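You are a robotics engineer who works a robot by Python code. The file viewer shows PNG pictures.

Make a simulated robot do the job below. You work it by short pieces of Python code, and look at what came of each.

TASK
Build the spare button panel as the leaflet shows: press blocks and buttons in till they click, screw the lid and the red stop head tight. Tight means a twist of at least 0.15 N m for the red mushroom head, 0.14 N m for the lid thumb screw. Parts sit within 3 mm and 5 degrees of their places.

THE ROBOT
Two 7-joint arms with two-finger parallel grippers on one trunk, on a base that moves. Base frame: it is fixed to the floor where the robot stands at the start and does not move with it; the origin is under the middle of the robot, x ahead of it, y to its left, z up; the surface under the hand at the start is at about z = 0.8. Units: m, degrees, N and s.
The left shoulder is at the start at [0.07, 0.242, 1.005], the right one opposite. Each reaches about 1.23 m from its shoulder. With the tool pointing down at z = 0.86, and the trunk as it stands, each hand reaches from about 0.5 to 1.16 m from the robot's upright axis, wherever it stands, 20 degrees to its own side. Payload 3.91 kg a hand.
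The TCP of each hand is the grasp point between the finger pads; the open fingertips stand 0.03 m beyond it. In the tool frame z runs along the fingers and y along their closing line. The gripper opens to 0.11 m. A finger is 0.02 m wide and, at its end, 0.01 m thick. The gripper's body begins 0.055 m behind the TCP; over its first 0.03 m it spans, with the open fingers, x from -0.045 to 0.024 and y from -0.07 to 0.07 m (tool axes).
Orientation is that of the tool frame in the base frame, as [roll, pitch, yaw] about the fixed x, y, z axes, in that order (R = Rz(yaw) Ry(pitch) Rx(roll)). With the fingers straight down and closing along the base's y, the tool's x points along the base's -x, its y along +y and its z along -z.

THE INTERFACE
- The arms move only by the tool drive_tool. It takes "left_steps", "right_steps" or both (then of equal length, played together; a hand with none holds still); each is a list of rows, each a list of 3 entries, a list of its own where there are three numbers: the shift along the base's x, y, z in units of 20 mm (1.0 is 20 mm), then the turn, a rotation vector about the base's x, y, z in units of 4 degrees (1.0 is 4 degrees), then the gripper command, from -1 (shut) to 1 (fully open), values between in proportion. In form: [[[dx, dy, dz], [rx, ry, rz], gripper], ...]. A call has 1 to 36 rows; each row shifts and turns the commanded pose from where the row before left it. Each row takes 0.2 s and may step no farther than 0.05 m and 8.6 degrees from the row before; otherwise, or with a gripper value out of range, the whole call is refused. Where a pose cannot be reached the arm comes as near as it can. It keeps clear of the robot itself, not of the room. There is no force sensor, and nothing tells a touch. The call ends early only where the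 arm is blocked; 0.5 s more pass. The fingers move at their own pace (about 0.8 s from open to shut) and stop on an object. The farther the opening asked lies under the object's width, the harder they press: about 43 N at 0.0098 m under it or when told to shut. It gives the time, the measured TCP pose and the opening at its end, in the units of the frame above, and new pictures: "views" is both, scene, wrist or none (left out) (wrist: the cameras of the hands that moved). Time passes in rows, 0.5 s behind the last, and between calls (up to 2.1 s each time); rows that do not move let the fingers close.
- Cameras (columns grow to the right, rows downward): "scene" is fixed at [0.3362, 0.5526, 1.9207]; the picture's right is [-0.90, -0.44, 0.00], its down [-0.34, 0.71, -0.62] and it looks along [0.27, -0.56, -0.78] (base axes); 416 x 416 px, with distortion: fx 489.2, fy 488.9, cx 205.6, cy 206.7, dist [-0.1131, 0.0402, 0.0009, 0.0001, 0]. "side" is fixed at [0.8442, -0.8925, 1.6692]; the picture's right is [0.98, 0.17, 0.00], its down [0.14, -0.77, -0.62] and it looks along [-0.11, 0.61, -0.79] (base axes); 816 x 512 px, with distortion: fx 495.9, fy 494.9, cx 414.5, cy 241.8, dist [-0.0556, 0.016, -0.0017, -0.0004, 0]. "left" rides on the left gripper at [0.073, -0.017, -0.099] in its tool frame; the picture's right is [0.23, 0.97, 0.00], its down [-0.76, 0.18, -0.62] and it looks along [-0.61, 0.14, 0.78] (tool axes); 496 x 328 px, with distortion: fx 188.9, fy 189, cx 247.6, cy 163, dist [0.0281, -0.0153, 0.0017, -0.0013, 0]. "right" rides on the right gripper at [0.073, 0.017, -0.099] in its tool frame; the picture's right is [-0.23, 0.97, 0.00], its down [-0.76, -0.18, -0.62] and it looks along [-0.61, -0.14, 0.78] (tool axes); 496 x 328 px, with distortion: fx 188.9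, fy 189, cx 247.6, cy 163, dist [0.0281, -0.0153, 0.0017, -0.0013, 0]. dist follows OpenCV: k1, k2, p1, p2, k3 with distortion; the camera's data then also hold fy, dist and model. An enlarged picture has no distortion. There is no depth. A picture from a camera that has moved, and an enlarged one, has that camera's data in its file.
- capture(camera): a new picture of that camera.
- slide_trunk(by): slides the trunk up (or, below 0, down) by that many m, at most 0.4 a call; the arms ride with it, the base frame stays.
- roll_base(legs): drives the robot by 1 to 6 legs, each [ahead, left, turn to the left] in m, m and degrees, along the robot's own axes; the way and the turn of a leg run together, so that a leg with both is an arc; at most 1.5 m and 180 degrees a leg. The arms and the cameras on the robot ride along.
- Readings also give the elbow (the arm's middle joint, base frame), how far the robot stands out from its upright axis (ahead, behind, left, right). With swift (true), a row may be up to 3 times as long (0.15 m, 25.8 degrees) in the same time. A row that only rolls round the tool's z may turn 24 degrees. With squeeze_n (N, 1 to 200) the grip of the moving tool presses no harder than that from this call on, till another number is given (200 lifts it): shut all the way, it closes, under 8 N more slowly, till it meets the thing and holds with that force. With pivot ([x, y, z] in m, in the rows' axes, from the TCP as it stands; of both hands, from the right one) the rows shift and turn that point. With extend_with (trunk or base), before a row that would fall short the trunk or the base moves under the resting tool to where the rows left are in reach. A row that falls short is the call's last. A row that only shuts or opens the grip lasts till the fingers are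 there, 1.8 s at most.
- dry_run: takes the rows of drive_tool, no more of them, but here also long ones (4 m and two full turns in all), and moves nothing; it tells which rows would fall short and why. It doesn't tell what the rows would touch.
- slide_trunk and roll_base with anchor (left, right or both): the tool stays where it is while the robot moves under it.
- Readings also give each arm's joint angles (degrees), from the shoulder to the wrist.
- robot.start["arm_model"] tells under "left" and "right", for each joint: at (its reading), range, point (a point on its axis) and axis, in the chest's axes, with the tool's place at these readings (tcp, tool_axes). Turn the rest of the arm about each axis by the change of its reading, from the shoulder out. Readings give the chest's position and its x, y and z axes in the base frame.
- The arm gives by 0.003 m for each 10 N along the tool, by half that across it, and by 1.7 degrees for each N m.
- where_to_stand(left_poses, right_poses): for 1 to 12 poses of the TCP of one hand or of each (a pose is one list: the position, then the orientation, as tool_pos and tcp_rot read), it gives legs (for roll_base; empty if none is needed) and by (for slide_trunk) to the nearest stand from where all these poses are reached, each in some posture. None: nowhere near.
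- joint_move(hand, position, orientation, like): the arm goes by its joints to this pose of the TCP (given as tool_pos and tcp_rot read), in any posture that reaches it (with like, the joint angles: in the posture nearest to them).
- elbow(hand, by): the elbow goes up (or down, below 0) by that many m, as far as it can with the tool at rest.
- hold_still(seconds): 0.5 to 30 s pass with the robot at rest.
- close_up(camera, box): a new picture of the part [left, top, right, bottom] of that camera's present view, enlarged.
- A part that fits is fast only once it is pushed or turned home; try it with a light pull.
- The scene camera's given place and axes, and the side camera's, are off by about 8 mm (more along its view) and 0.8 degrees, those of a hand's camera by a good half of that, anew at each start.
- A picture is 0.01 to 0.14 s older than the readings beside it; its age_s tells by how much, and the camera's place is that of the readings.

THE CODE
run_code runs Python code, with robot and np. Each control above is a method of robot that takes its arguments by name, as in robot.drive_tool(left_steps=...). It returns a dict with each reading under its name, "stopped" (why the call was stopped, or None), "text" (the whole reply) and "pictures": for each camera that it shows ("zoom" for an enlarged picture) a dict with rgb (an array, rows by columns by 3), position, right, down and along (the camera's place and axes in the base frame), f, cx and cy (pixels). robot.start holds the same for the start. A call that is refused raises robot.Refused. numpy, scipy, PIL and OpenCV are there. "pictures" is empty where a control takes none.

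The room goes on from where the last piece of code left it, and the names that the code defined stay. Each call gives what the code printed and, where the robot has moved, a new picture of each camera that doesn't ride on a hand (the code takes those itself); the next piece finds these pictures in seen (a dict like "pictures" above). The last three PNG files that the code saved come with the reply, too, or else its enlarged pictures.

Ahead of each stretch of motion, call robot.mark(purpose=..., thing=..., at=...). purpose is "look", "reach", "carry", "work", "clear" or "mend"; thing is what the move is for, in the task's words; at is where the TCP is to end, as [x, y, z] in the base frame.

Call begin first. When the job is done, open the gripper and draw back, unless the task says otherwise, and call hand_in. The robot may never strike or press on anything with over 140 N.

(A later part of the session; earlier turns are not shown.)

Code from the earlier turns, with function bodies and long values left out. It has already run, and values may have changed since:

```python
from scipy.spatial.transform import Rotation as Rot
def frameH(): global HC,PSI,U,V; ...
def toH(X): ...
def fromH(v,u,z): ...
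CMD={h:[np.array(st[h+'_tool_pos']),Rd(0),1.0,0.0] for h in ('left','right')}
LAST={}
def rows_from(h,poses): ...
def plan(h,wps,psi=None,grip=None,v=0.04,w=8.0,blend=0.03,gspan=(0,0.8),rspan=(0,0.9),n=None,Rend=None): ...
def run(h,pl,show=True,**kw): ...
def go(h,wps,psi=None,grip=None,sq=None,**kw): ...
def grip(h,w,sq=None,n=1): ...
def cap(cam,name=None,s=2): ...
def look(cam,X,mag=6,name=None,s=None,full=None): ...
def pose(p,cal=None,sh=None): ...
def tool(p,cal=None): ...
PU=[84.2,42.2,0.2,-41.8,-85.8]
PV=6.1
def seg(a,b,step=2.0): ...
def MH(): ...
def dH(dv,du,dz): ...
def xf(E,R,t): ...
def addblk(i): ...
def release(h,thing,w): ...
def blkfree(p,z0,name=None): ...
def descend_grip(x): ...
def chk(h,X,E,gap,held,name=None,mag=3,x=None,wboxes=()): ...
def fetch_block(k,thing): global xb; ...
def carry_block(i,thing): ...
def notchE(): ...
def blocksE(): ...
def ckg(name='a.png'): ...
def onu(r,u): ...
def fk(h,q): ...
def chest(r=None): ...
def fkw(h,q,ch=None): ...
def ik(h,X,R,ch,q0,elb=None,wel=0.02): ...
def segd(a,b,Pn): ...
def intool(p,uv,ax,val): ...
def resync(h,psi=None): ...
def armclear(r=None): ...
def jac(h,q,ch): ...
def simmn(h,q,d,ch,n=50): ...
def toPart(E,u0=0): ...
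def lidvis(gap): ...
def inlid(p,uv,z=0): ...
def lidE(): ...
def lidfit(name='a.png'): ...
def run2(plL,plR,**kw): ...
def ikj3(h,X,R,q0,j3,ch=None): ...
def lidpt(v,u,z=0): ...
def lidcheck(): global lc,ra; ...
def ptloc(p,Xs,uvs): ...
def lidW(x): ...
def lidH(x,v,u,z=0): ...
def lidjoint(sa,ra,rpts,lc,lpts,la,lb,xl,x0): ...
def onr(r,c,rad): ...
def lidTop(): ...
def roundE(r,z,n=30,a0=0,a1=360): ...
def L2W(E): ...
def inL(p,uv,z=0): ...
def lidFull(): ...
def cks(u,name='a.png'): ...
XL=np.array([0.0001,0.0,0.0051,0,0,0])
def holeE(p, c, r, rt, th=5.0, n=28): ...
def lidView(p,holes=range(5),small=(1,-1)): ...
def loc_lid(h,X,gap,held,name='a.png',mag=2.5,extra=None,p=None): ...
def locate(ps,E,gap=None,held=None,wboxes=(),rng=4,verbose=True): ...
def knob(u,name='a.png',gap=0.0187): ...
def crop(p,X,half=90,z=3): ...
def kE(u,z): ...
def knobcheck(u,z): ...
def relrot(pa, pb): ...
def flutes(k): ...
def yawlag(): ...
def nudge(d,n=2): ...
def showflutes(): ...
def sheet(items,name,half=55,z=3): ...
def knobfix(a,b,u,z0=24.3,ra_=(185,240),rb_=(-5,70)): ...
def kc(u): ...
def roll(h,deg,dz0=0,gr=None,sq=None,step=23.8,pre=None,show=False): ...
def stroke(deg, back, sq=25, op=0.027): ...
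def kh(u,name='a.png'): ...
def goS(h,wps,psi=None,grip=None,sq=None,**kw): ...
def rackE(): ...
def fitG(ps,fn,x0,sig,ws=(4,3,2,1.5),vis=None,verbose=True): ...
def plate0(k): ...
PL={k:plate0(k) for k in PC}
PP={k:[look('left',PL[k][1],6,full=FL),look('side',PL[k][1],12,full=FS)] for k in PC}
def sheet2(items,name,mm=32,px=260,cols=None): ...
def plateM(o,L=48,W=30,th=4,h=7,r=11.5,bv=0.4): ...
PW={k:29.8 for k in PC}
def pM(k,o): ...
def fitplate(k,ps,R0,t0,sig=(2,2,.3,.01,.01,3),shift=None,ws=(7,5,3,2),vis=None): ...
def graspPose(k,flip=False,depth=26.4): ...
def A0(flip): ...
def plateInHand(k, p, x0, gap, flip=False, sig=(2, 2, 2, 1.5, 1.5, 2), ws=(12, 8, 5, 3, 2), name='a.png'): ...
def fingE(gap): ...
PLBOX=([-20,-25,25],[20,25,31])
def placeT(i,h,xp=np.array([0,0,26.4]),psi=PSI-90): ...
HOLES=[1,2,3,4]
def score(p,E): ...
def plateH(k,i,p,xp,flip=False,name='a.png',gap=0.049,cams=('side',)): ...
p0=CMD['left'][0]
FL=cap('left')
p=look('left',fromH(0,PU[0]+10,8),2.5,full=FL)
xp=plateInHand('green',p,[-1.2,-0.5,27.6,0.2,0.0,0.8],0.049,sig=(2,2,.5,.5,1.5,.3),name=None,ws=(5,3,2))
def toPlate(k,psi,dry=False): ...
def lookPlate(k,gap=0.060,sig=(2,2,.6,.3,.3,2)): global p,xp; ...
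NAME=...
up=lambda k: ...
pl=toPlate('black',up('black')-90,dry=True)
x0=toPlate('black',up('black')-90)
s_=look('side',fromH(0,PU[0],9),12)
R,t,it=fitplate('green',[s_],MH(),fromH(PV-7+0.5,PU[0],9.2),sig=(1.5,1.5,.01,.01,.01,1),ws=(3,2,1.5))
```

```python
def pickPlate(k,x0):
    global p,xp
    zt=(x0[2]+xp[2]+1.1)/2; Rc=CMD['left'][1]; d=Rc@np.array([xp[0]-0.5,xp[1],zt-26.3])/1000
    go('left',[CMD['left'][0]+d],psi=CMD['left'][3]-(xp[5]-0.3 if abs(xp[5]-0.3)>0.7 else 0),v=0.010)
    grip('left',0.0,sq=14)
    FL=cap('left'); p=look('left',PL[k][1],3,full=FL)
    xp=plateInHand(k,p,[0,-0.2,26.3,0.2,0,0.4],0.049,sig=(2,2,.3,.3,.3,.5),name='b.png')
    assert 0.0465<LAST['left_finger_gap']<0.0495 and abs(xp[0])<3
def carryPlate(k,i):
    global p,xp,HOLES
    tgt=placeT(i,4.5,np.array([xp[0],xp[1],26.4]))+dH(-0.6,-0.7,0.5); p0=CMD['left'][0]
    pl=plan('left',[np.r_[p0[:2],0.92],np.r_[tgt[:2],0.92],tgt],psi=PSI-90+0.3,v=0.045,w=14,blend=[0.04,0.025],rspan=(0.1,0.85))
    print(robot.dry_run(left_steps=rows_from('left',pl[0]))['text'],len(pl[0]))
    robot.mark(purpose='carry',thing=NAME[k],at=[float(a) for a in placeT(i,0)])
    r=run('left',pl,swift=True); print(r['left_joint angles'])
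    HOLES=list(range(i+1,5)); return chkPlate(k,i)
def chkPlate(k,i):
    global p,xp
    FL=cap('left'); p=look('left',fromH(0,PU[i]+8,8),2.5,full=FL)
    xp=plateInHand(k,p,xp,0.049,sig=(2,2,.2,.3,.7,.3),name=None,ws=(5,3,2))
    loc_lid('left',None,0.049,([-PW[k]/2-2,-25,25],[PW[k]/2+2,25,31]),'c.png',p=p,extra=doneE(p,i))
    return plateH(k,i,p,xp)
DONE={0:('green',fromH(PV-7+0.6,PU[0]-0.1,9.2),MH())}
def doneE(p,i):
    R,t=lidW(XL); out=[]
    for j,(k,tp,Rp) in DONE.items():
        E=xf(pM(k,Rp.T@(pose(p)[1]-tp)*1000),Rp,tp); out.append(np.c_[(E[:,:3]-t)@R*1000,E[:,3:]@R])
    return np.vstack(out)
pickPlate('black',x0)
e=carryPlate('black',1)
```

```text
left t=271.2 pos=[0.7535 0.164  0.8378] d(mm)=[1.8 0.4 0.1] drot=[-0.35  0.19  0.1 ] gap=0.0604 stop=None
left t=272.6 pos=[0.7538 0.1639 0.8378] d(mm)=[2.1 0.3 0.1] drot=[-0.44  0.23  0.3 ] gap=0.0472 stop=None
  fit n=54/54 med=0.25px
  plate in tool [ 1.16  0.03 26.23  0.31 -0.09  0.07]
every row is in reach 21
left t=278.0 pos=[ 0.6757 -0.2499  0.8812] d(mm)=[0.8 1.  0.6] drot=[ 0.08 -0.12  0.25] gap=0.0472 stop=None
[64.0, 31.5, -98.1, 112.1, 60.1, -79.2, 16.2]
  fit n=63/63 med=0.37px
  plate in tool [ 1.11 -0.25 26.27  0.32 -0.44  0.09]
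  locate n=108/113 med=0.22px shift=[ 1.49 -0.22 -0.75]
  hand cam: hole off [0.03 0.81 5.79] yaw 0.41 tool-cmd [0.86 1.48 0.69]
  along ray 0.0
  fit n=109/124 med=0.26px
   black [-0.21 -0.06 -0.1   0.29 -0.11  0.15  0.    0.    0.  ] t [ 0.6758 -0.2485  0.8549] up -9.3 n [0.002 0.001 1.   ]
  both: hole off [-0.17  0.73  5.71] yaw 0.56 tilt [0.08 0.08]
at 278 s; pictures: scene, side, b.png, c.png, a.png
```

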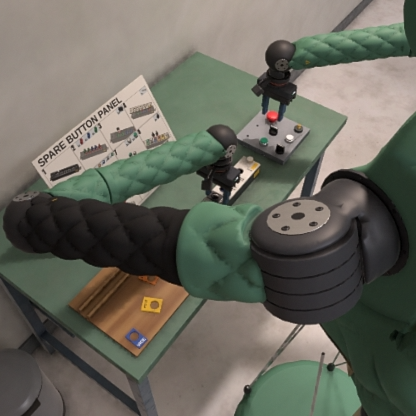

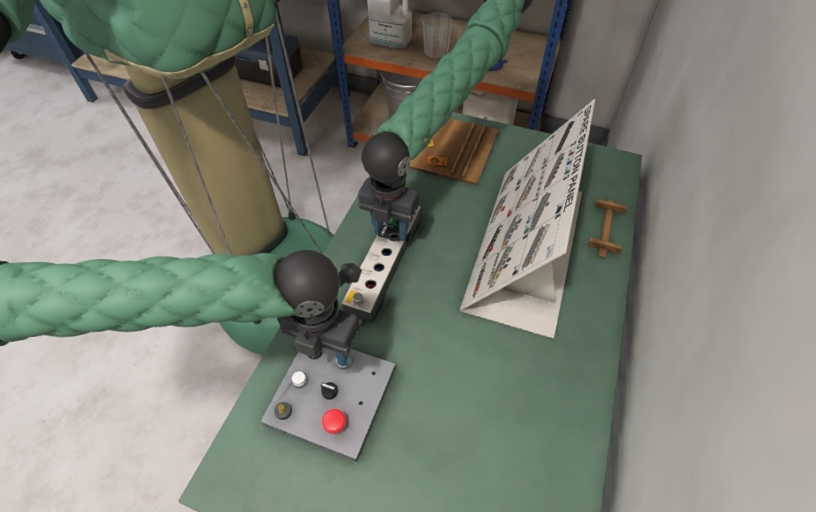

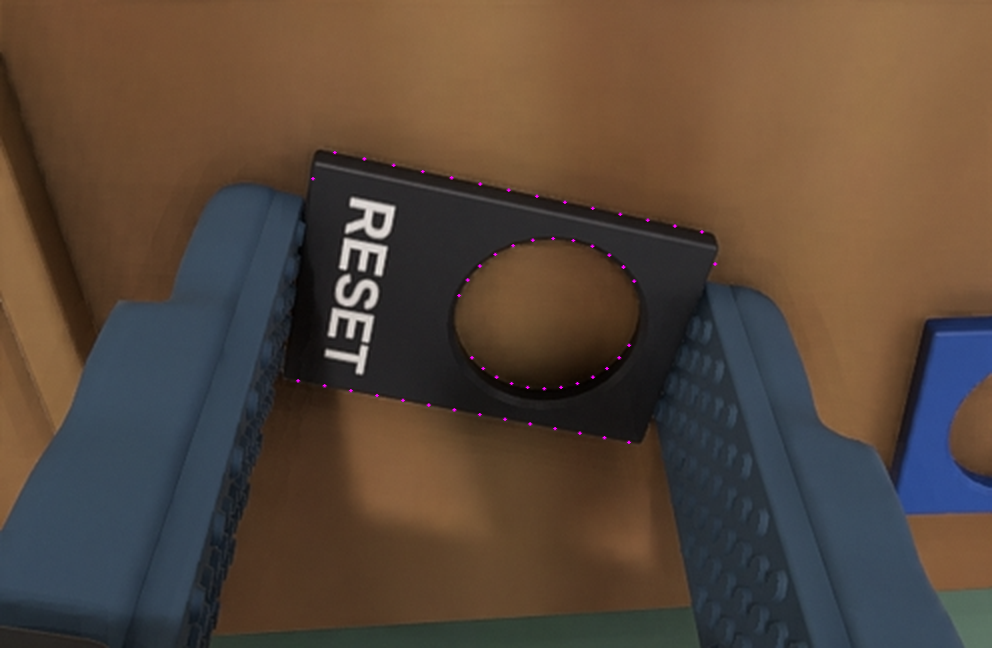

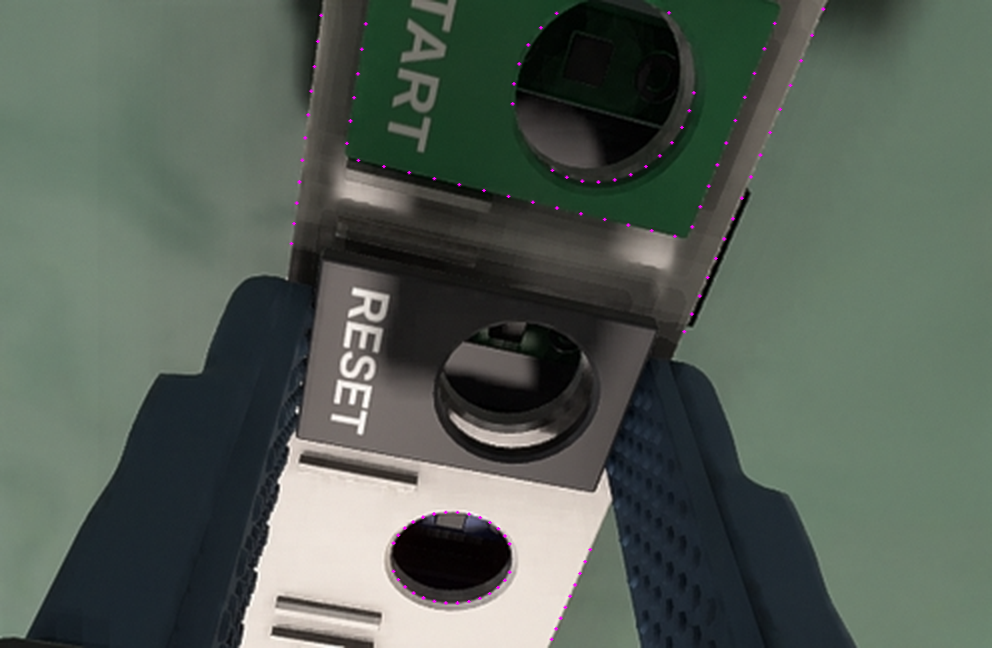

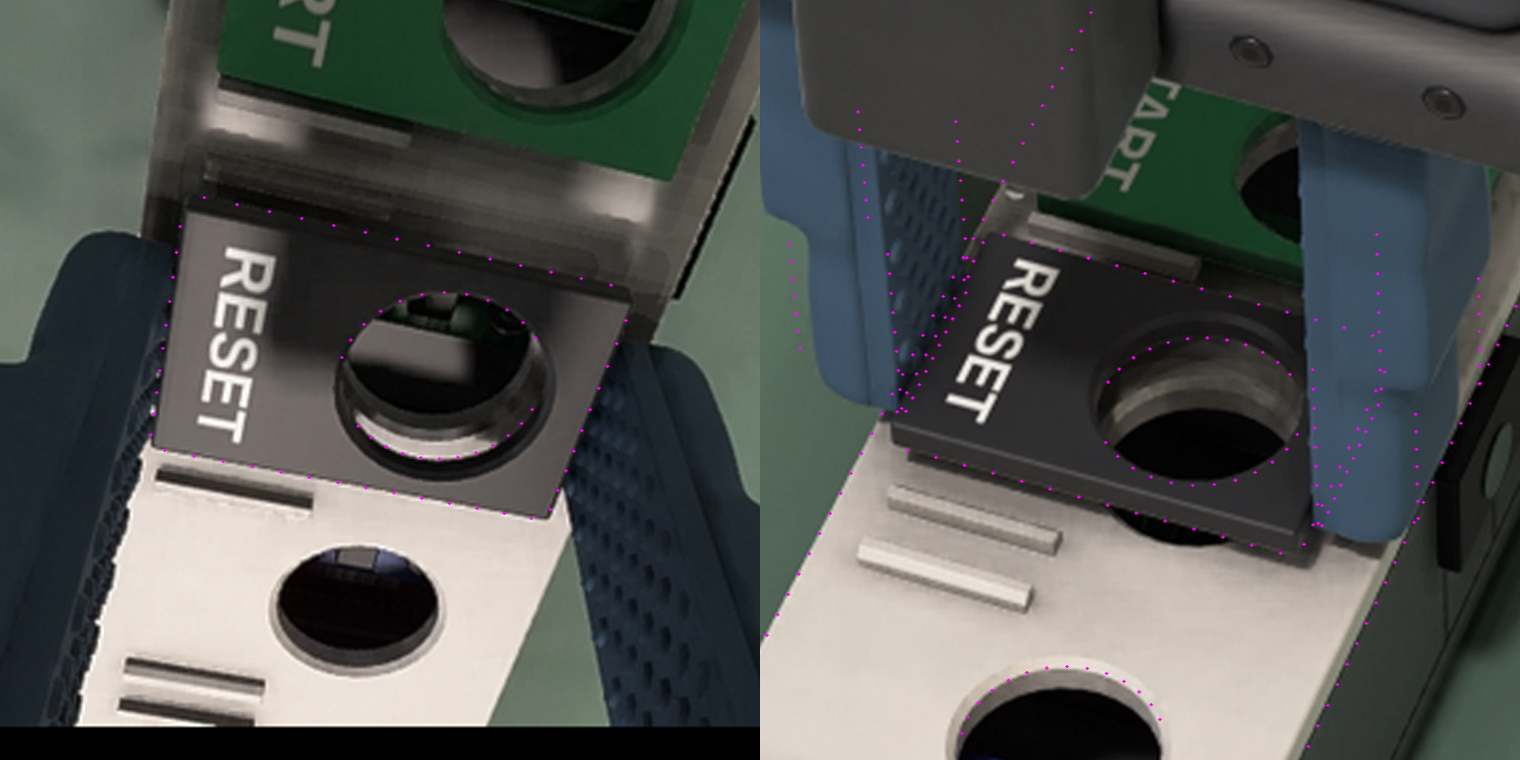

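```python
def setPlate(k,i,e,dyaw=0):
    p0=CMD['left'][0]
    go('left',[p0+dH(-e[0]-0.1,-e[1],-max(e[2]-3.2,0.3)),p0+dH(-e[0]-0.1,-e[1],-e[2]-0.3)],psi=CMD['left'][3]+dyaw,v=0.002,blend=0.001,n=4,rspan=(0,0.5))
    return chkPlate(k,i)
e=setPlate('black',1,e,-0.4)
```

```text
left t=278.9 pos=[ 0.6763 -0.2498  0.8758] d(mm)=[1.4 1.8 1.2] drot=[ 0.1  -0.02  0.15] gap=0.0472 stop=None
  fit n=55/63 med=0.30px
  plate in tool [ 1.17 -0.1  26.31  0.31 -0.65  0.21]
  locate n=103/108 med=0.23px shift=[ 0.43 -0.59 -0.73]
  hand cam: hole off [ 0.53  0.1  -0.06] yaw -0.27 tool-cmd [1.16 1.45 0.89]
  along ray 0.0
  fit n=98/124 med=0.36px
   black [-0.42  0.   -0.11 -0.05 -0.4   0.13  0.    0.    0.  ] t [ 0.676  -0.2491  0.8491] up -10.0 n [-0.001  0.008  1.   ]
  both: hole off [ 0.12  0.04 -0.12] yaw -0.14 tilt [-0.15  0.47]
at 279 s; pictures: scene, side, c.png, a.png
```

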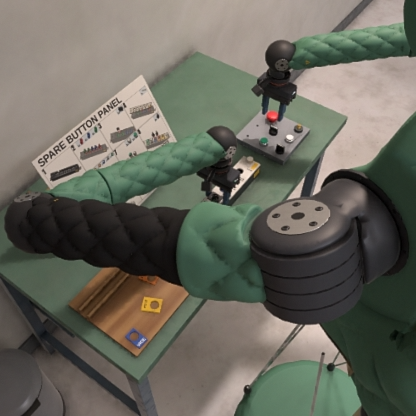

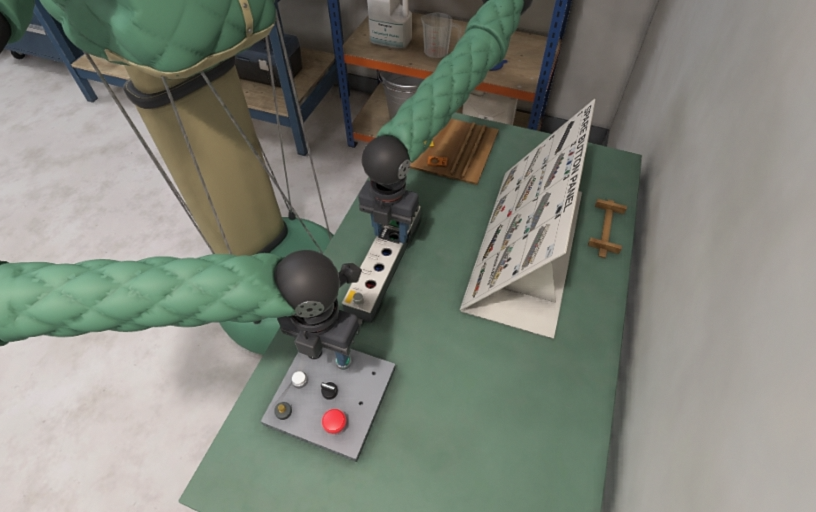

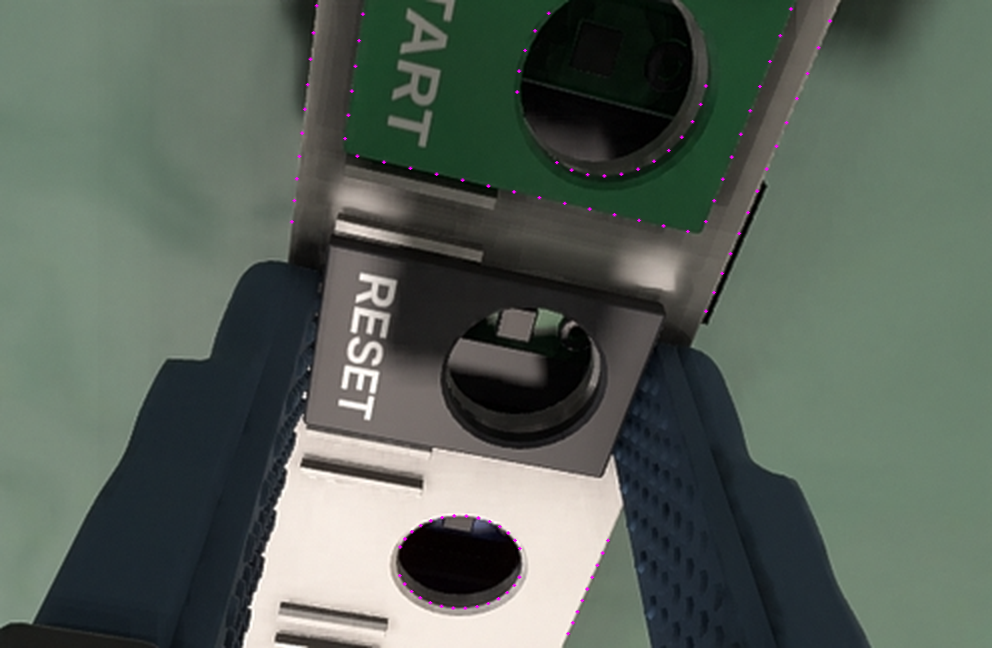

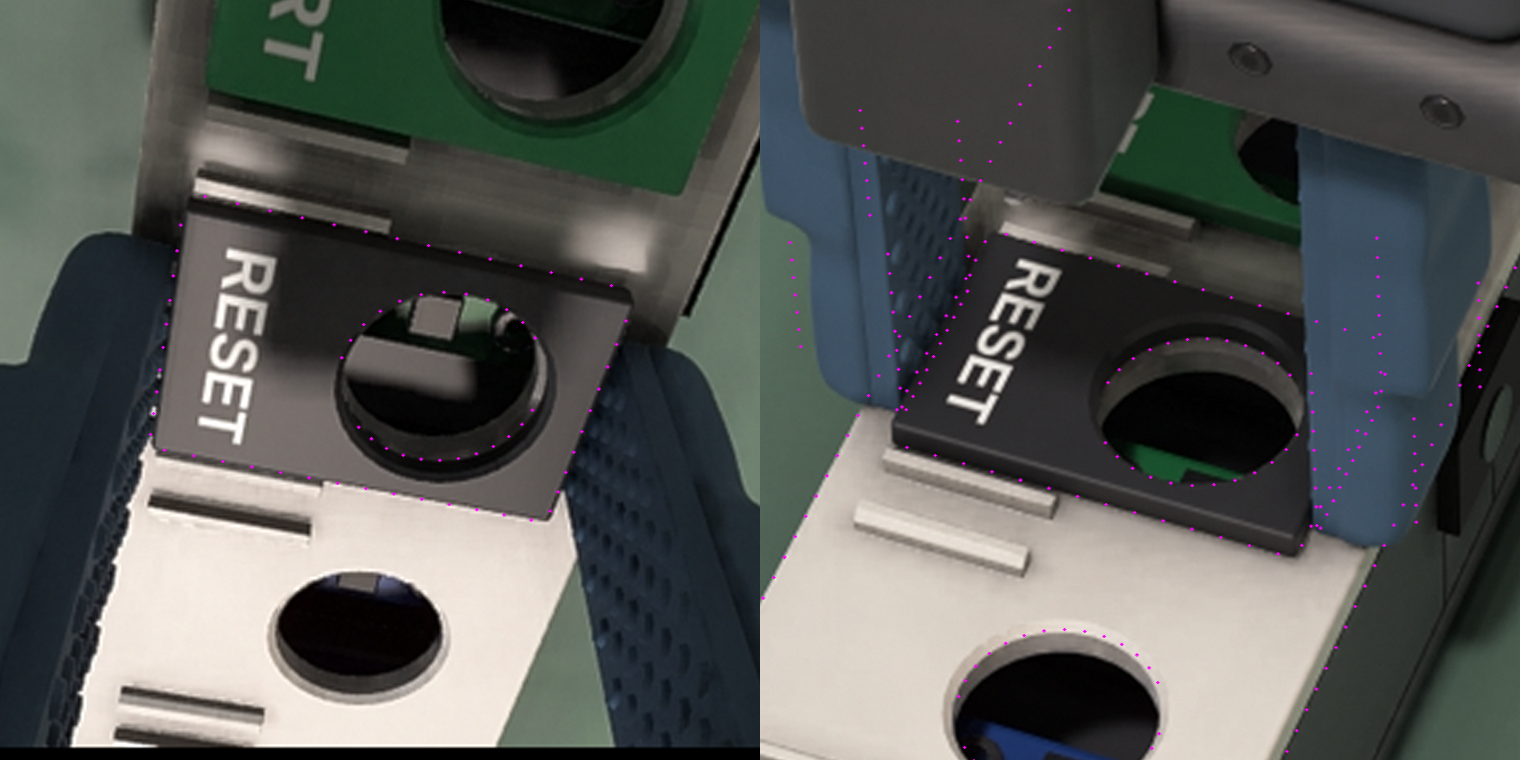

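```python
def restPlate(k,i,name='b.png'):
    s_=look('side',fromH(0,PU[i],9),12); R,t,it=fitplate(k,[s_],MH(),fromH(PV-7+0.2,PU[i],9.2),sig=(1.5,1.5,.01,.01,.01,1),ws=(3,2,1.5)); print('  rest off',(toH(t)-[PV-7,PU[i],9.2]).round(2)); sheet2(it,name,42,300)
    DONE[i]=(k,t+dH(0,0.15,0),R)
release('left',NAME['black'],0.060)
x0=toPlate('blue',up('blue')-90)
restPlate('black',1)
```

```text
left t=279.5 pos=[ 0.676  -0.2498  0.8756] d(mm)=[1.1 1.8 1. ] drot=[ 0.2  -0.03  0.15] gap=0.0602 stop=None
every row is in reach 15
left t=283.0 pos=[0.6846 0.2012 0.8536] d(mm)=[ 3.7  1.8 -0.4] drot=[ 0.1  -0.02  0.34] gap=0.0602 stop=None
[54.2, 80.5, -106.8, 132.8, 44.8, -59.3, -5.4] [0.6972, 0.6216, 1.3242]
  predicted [-2.85 -0.74 42.28 -0.03 -0.21  0.41]
  fit n=71/72 med=0.23px
  plate in tool [-2.12 -2.29 40.87 -0.17 -0.3   0.34]
  fit n=66/72 med=0.21px
   black [ 0.14 -0.28 -0.    0.   -0.    0.19  0.    0.    0.  ] t [ 0.6762 -0.2495  0.8492] up -9.7 n [-0. -0.  1.]
  rest off [ 0.39 -0.25 -0.  ]
at 283 s; pictures: scene, side, a.png, b.png
```

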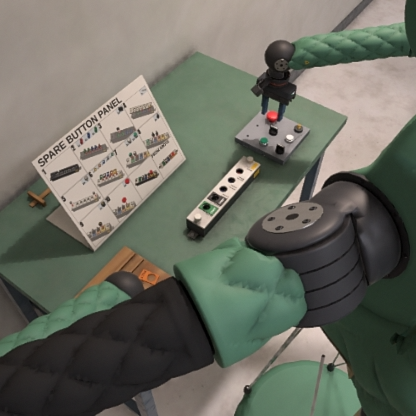

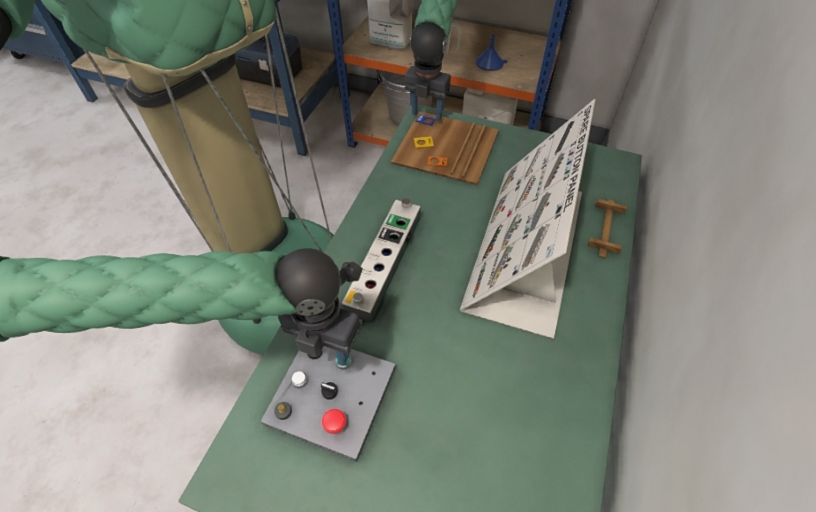

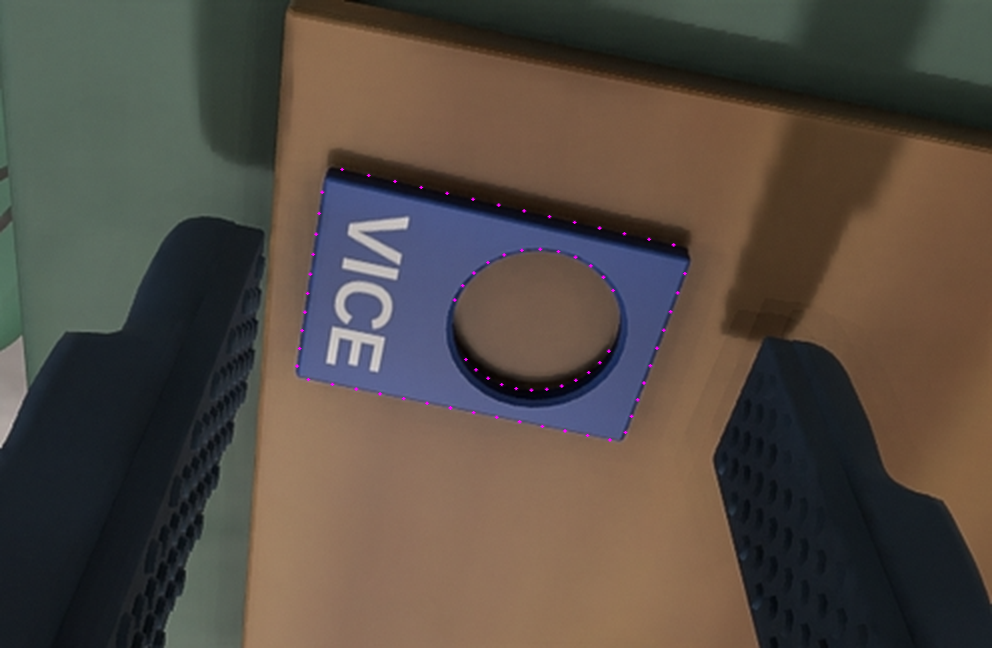

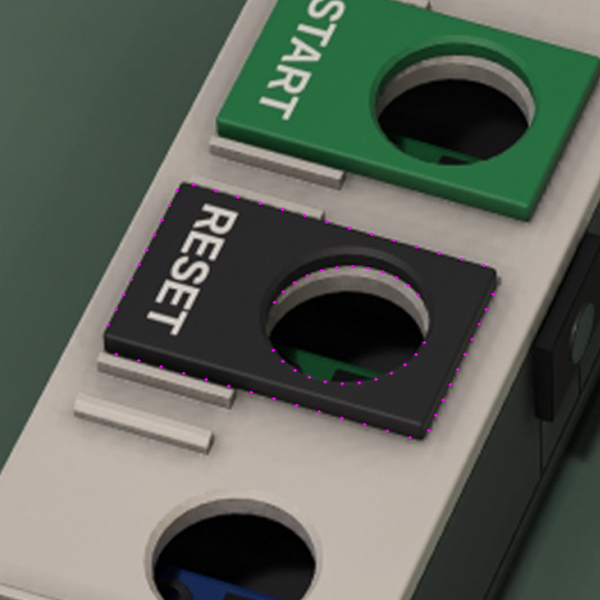

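```python
pickPlate('blue',x0)
e=carryPlate('blue',2)
```

```text
left t=284.1 pos=[0.6809 0.1985 0.8378] d(mm)=[ 2.8  1.1 -0.4] drot=[ 0.    0.   -0.06] gap=0.0602 stop=None
left t=285.6 pos=[0.6804 0.1985 0.8378] d(mm)=[ 2.3  1.1 -0.4] drot=[-0.02 -0.1   0.04] gap=0.0471 stop=None
  fit n=59/63 med=0.20px
  plate in tool [ 0.34 -0.44 26.21  0.27 -0.16  0.09]
every row is in reach 18
left t=289.7 pos=[ 0.6705 -0.292   0.881 ] d(mm)=[ 2.2 -0.5  0.4] drot=[0.11 0.08 0.35] gap=0.0471 stop=None
[64.4, 27.0, -97.8, 108.0, 61.4, -79.4, 16.6]
  fit n=63/63 med=0.34px
  plate in tool [ 0.35 -0.22 26.22  0.23 -0.16  0.19]
  locate n=107/112 med=0.18px shift=[-0.45 -0.29 -0.32]
  hand cam: hole off [ 0.32 -1.42  4.07] yaw 0.46 tool-cmd [ 0.76 -0.86 -1.06]
  along ray -0.4
  fit n=112/124 med=0.31px
   blue [-0.25 -0.14 -0.22  0.23 -0.43  0.08  0.    0.    0.  ] t [ 0.6685 -0.292   0.8535] up -9.3 n [-0.002 -0.004  1.   ]
  both: hole off [ 0.05 -1.39  4.25] yaw 0.54 tilt [-0.06 -0.23]
at 290 s; pictures: scene, side, b.png, c.png, a.png
```

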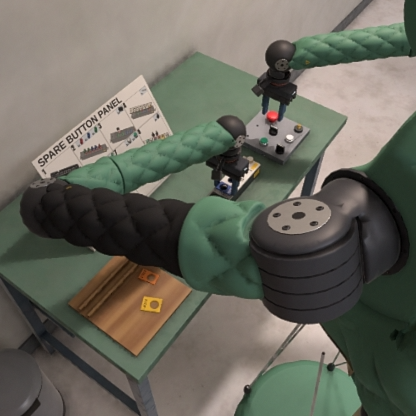

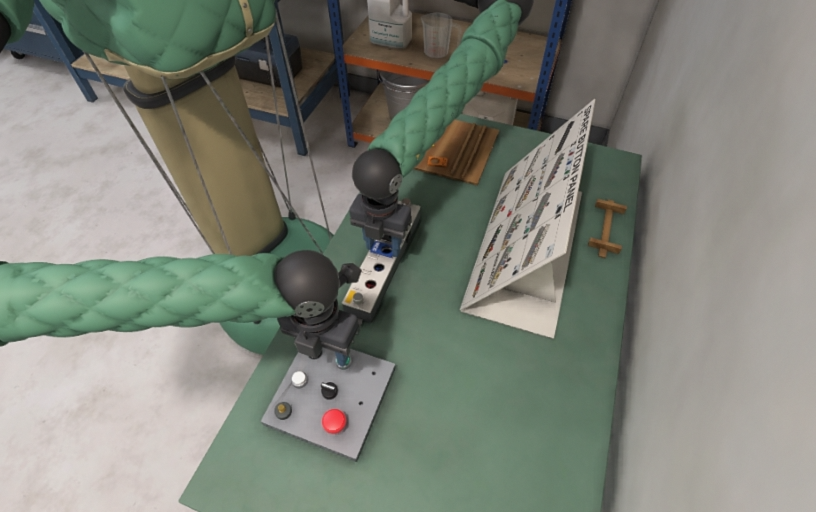

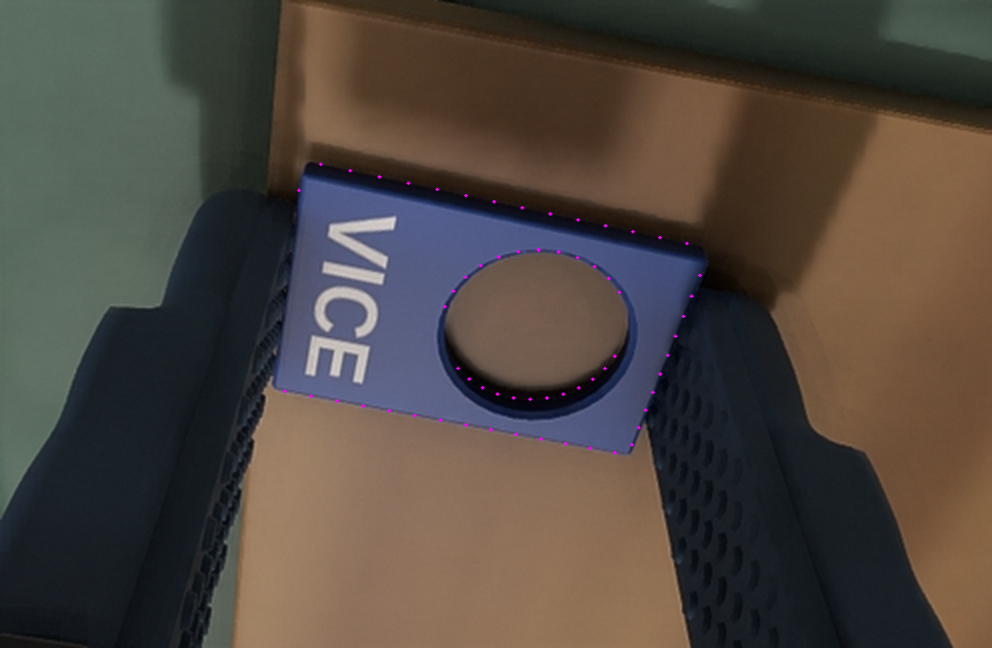

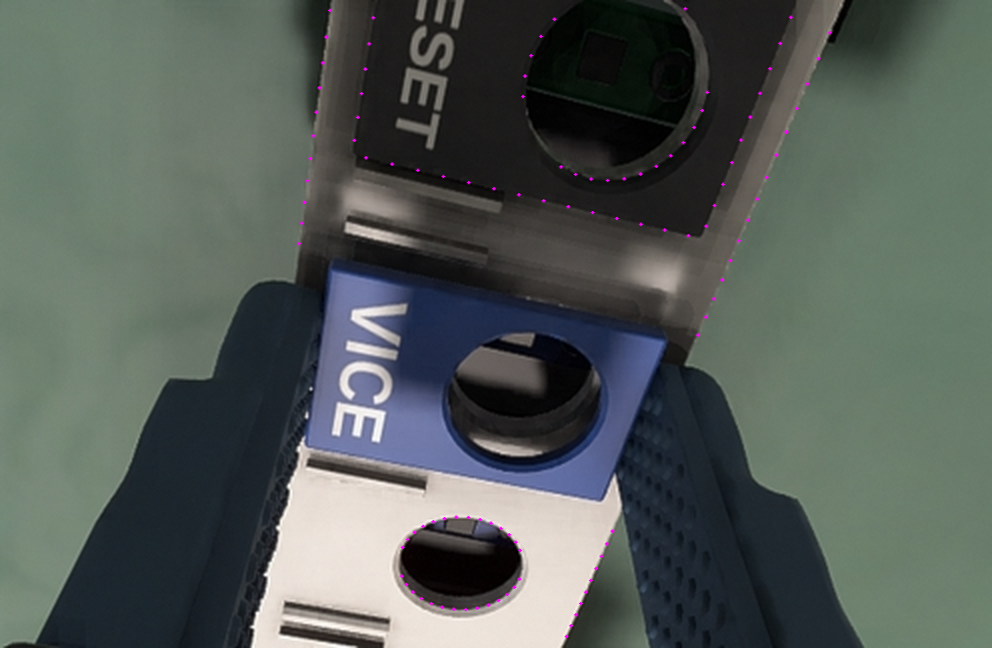

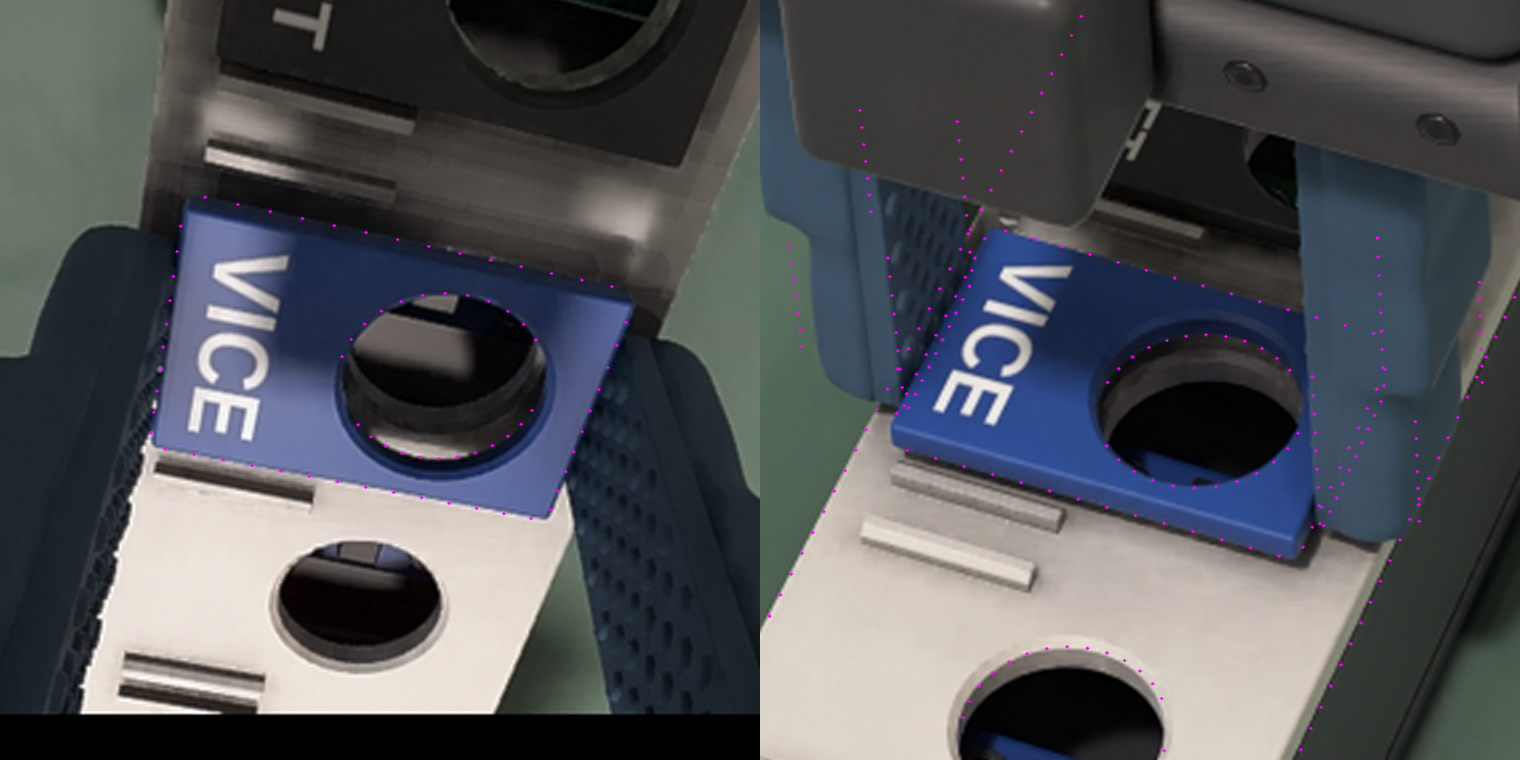

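```python
e=setPlate('blue',2,e+[0.15,0,0],-0.4)
```

```text
left t=290.7 pos=[ 0.6704 -0.2914  0.8764] d(mm)=[ 2.1 -1.3  0.3] drot=[0.13 0.18 0.35] gap=0.0471 stop=None
  fit n=55/63 med=0.36px
  plate in tool [ 0.19 -0.16 26.28  0.36 -0.02  0.13]
  locate n=109/112 med=0.23px shift=[-1.26 -1.19 -1.52]
  hand cam: hole off [ 0.2  -0.08  1.12] yaw -0.05 tool-cmd [ 0.82 -0.65  0.6 ]
  along ray -0.4
  fit n=105/124 med=0.33px
   blue [-0.11 -0.04 -0.16  0.05 -0.29  0.19  0.    0.    0.  ] t [ 0.6687 -0.2905  0.8506] up -9.7 n [ 0.001 -0.002  1.   ]
  both: hole off [0.05 0.09 1.33] yaw 0.15 tilt [ 0.08 -0.13]
at 291 s; pictures: scene, side, c.png, a.png
```

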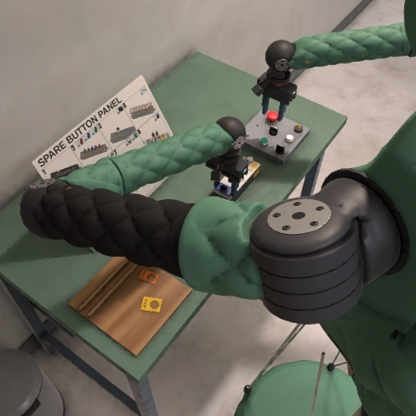

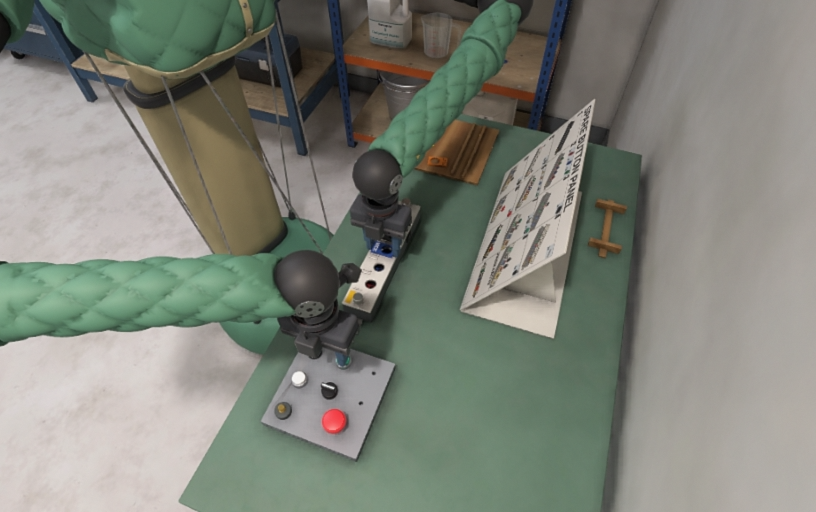

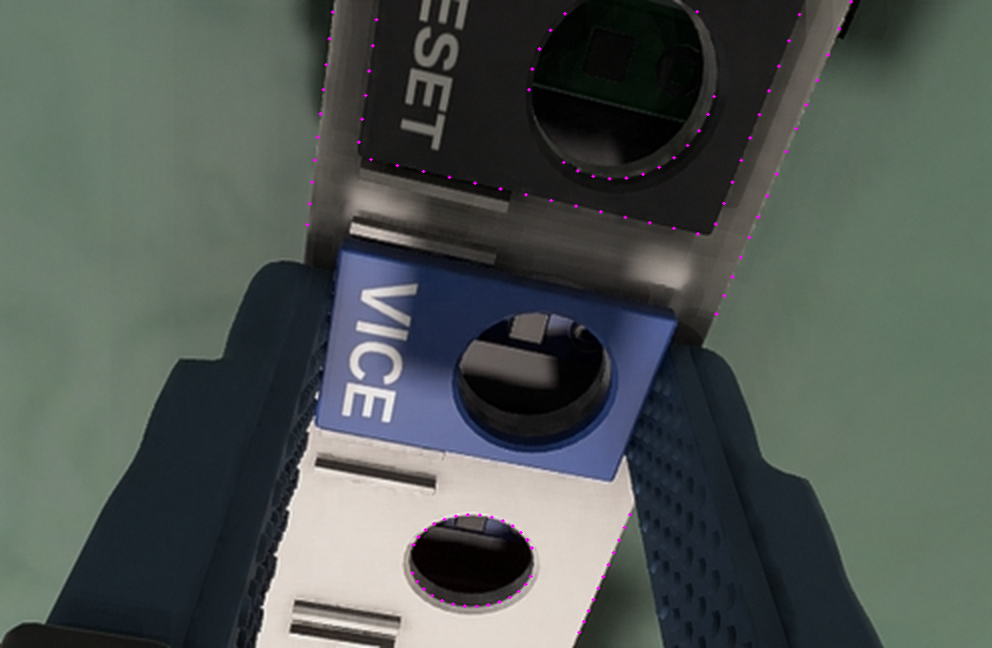

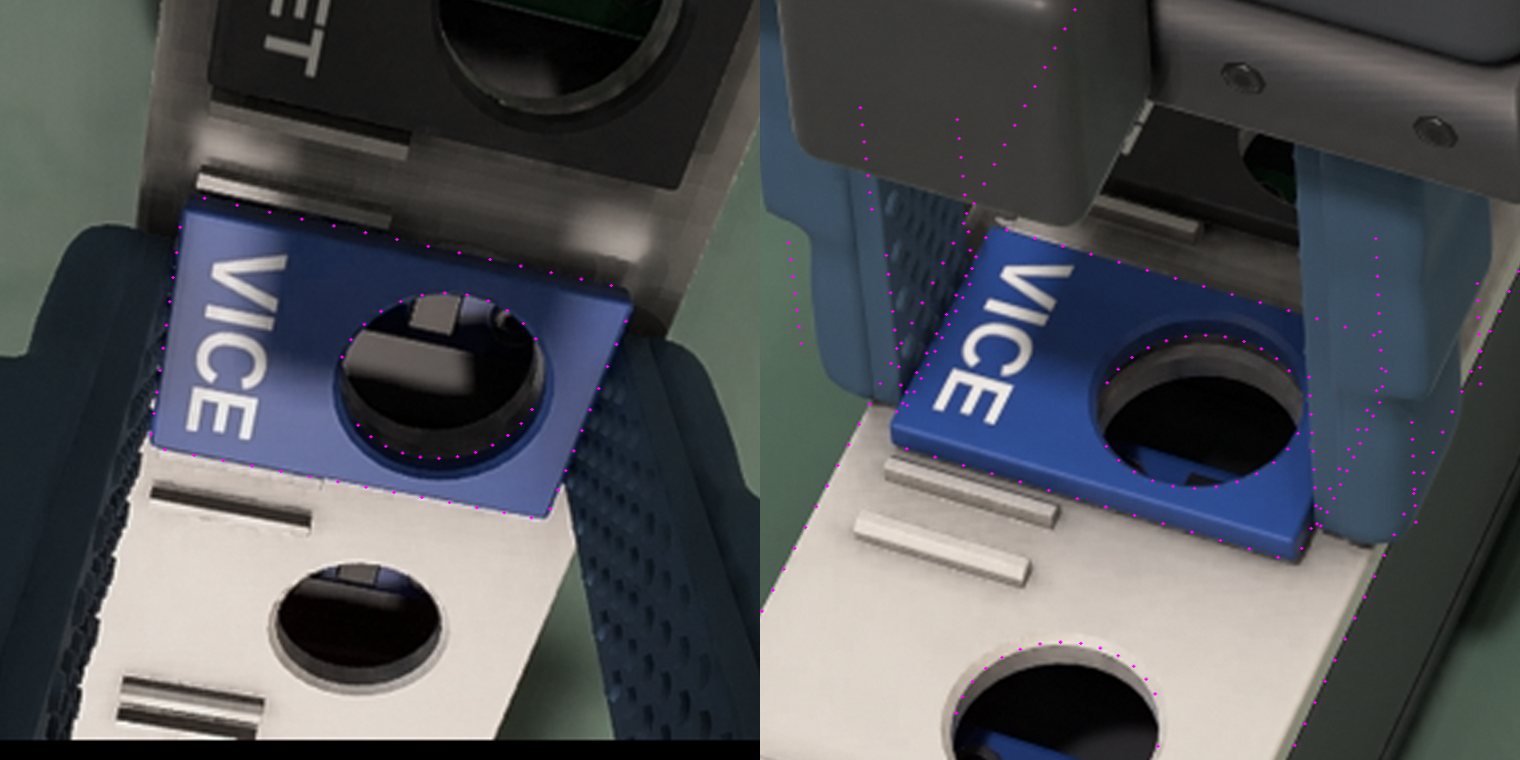

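```python
go('left',[CMD['left'][0]+dH(0,0,-1.5)],n=2)
e=chkPlate('blue',2)
```

```text
left t=291.2 pos=[ 0.669 -0.292  0.875] d(mm)=[ 0.7 -1.9  0.4] drot=[0.02 0.1  0.35] gap=0.0471 stop=None
  fit n=56/63 med=0.26px
  plate in tool [ 0.3  -0.11 26.33  0.35 -0.18  0.24]
  locate n=103/108 med=0.20px shift=[ 0.23 -0.23 -0.65]
  hand cam: hole off [-0.14 -0.06 -0.51] yaw -0.16 tool-cmd [ 0.45 -0.71  0.52]
  along ray -0.4
  fit n=110/124 med=0.26px
   blue [-0.32 -0.02 -0.13  0.17 -0.57  0.15  0.    0.    0.  ] t [ 0.6682 -0.2904  0.849 ] up -9.9 n [-0.003 -0.     1.   ]
  both: hole off [-0.5   0.08 -0.23] yaw -0.01 tilt [-0.18 -0.05]
at 291 s; pictures: scene, side, c.png, a.png
```

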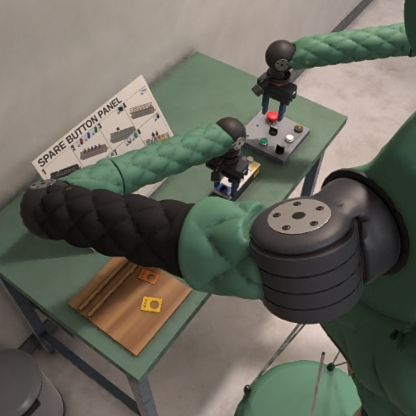

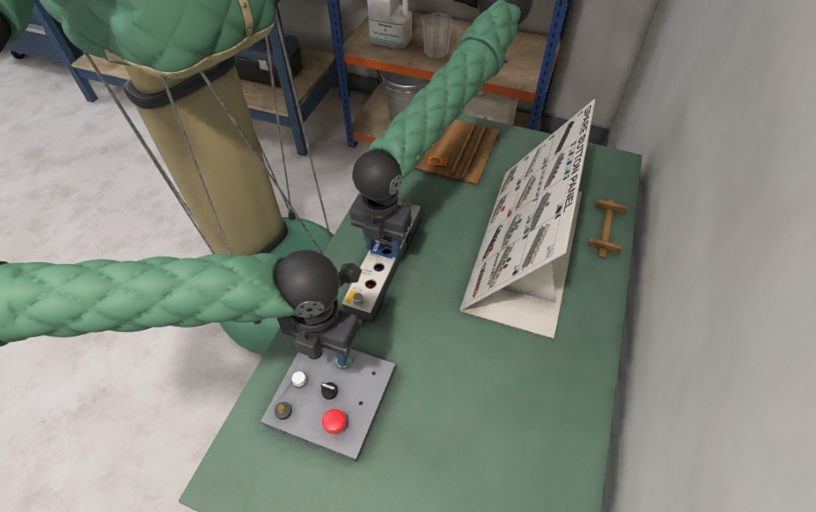

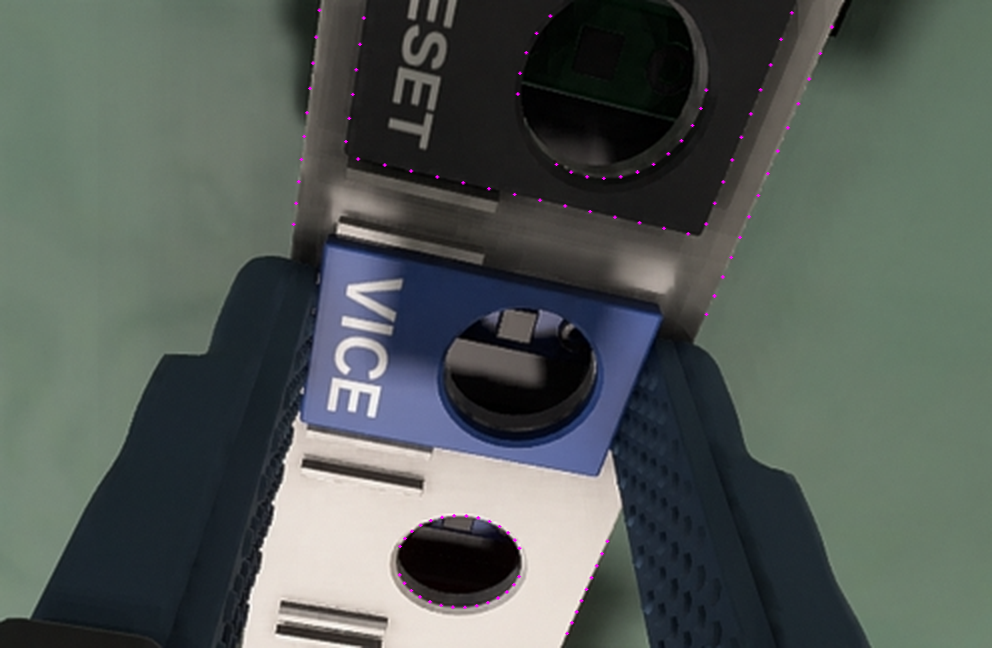

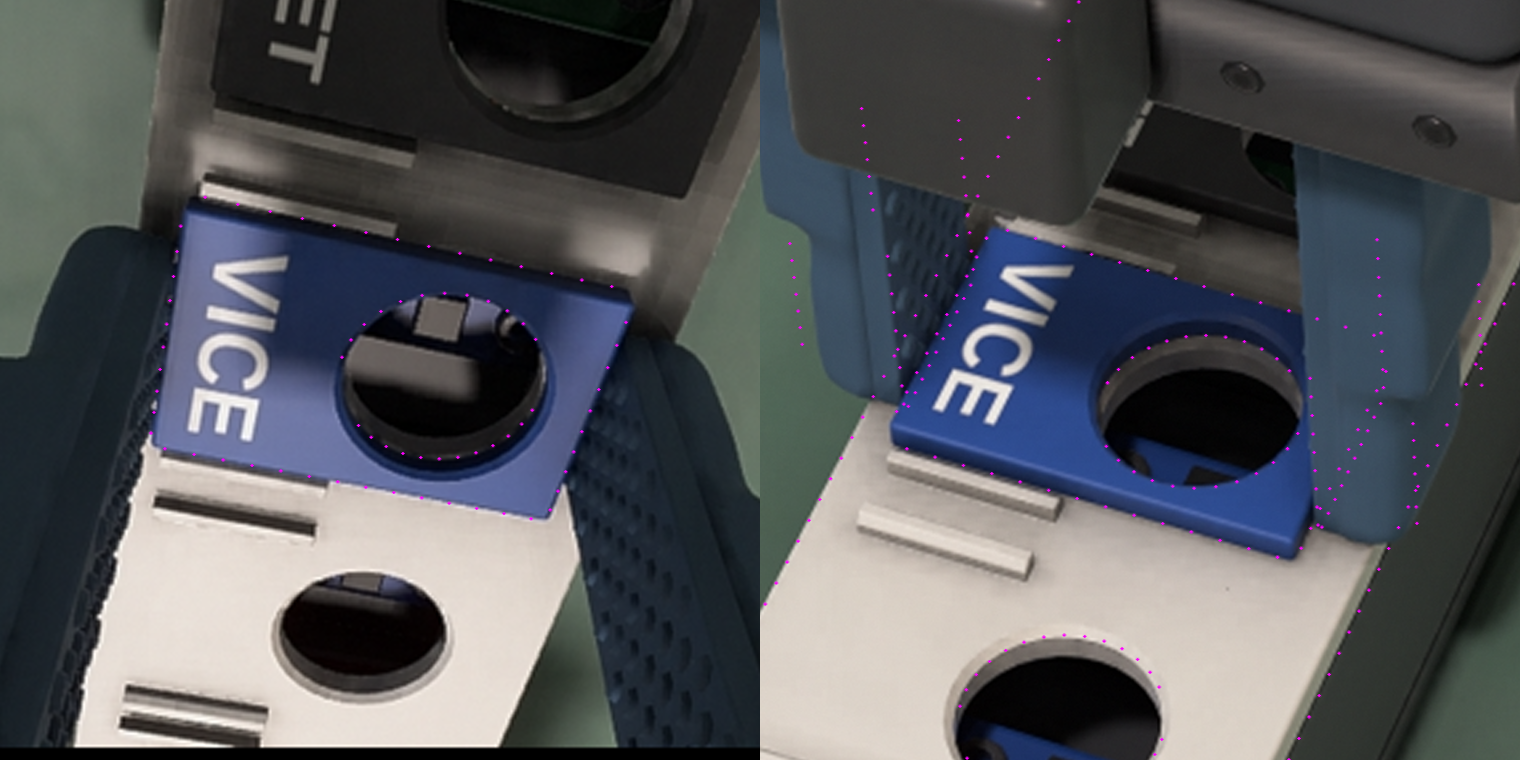

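```python
def foot(k,gap):
    pos,Rg=graspPose(k); g=gap*500; e=[]
    for s in (1,-1): e+=[seg((-10,s*g,29.85),(10,s*g,29.85),2),seg((-10,s*(g+11.7),29.85),(10,s*(g+11.7),29.85),2),seg((-10,s*g,29.85),(-10,s*(g+11.7),29.85),2),seg((10,s*g,29.85),(10,s*(g+11.7),29.85),2)]
    return xf(np.vstack(e),Rg,pos)
E=np.vstack([foot('orange',0.060),foot('yellow',0.060)])
q=look('scene',PL['orange'][1],6); q2=PP['orange'][0]
sheet2([(q2,PL['orange'][1]+[0.015,0,0],E),(PP['orange'][1],PL['orange'][1]+[0.015,0,0],E),(q,PL['orange'][1]+[-0.02,0.03,0],E)],'a.png',60,260)
```

```text
at 291 s; pictures: a.png
```

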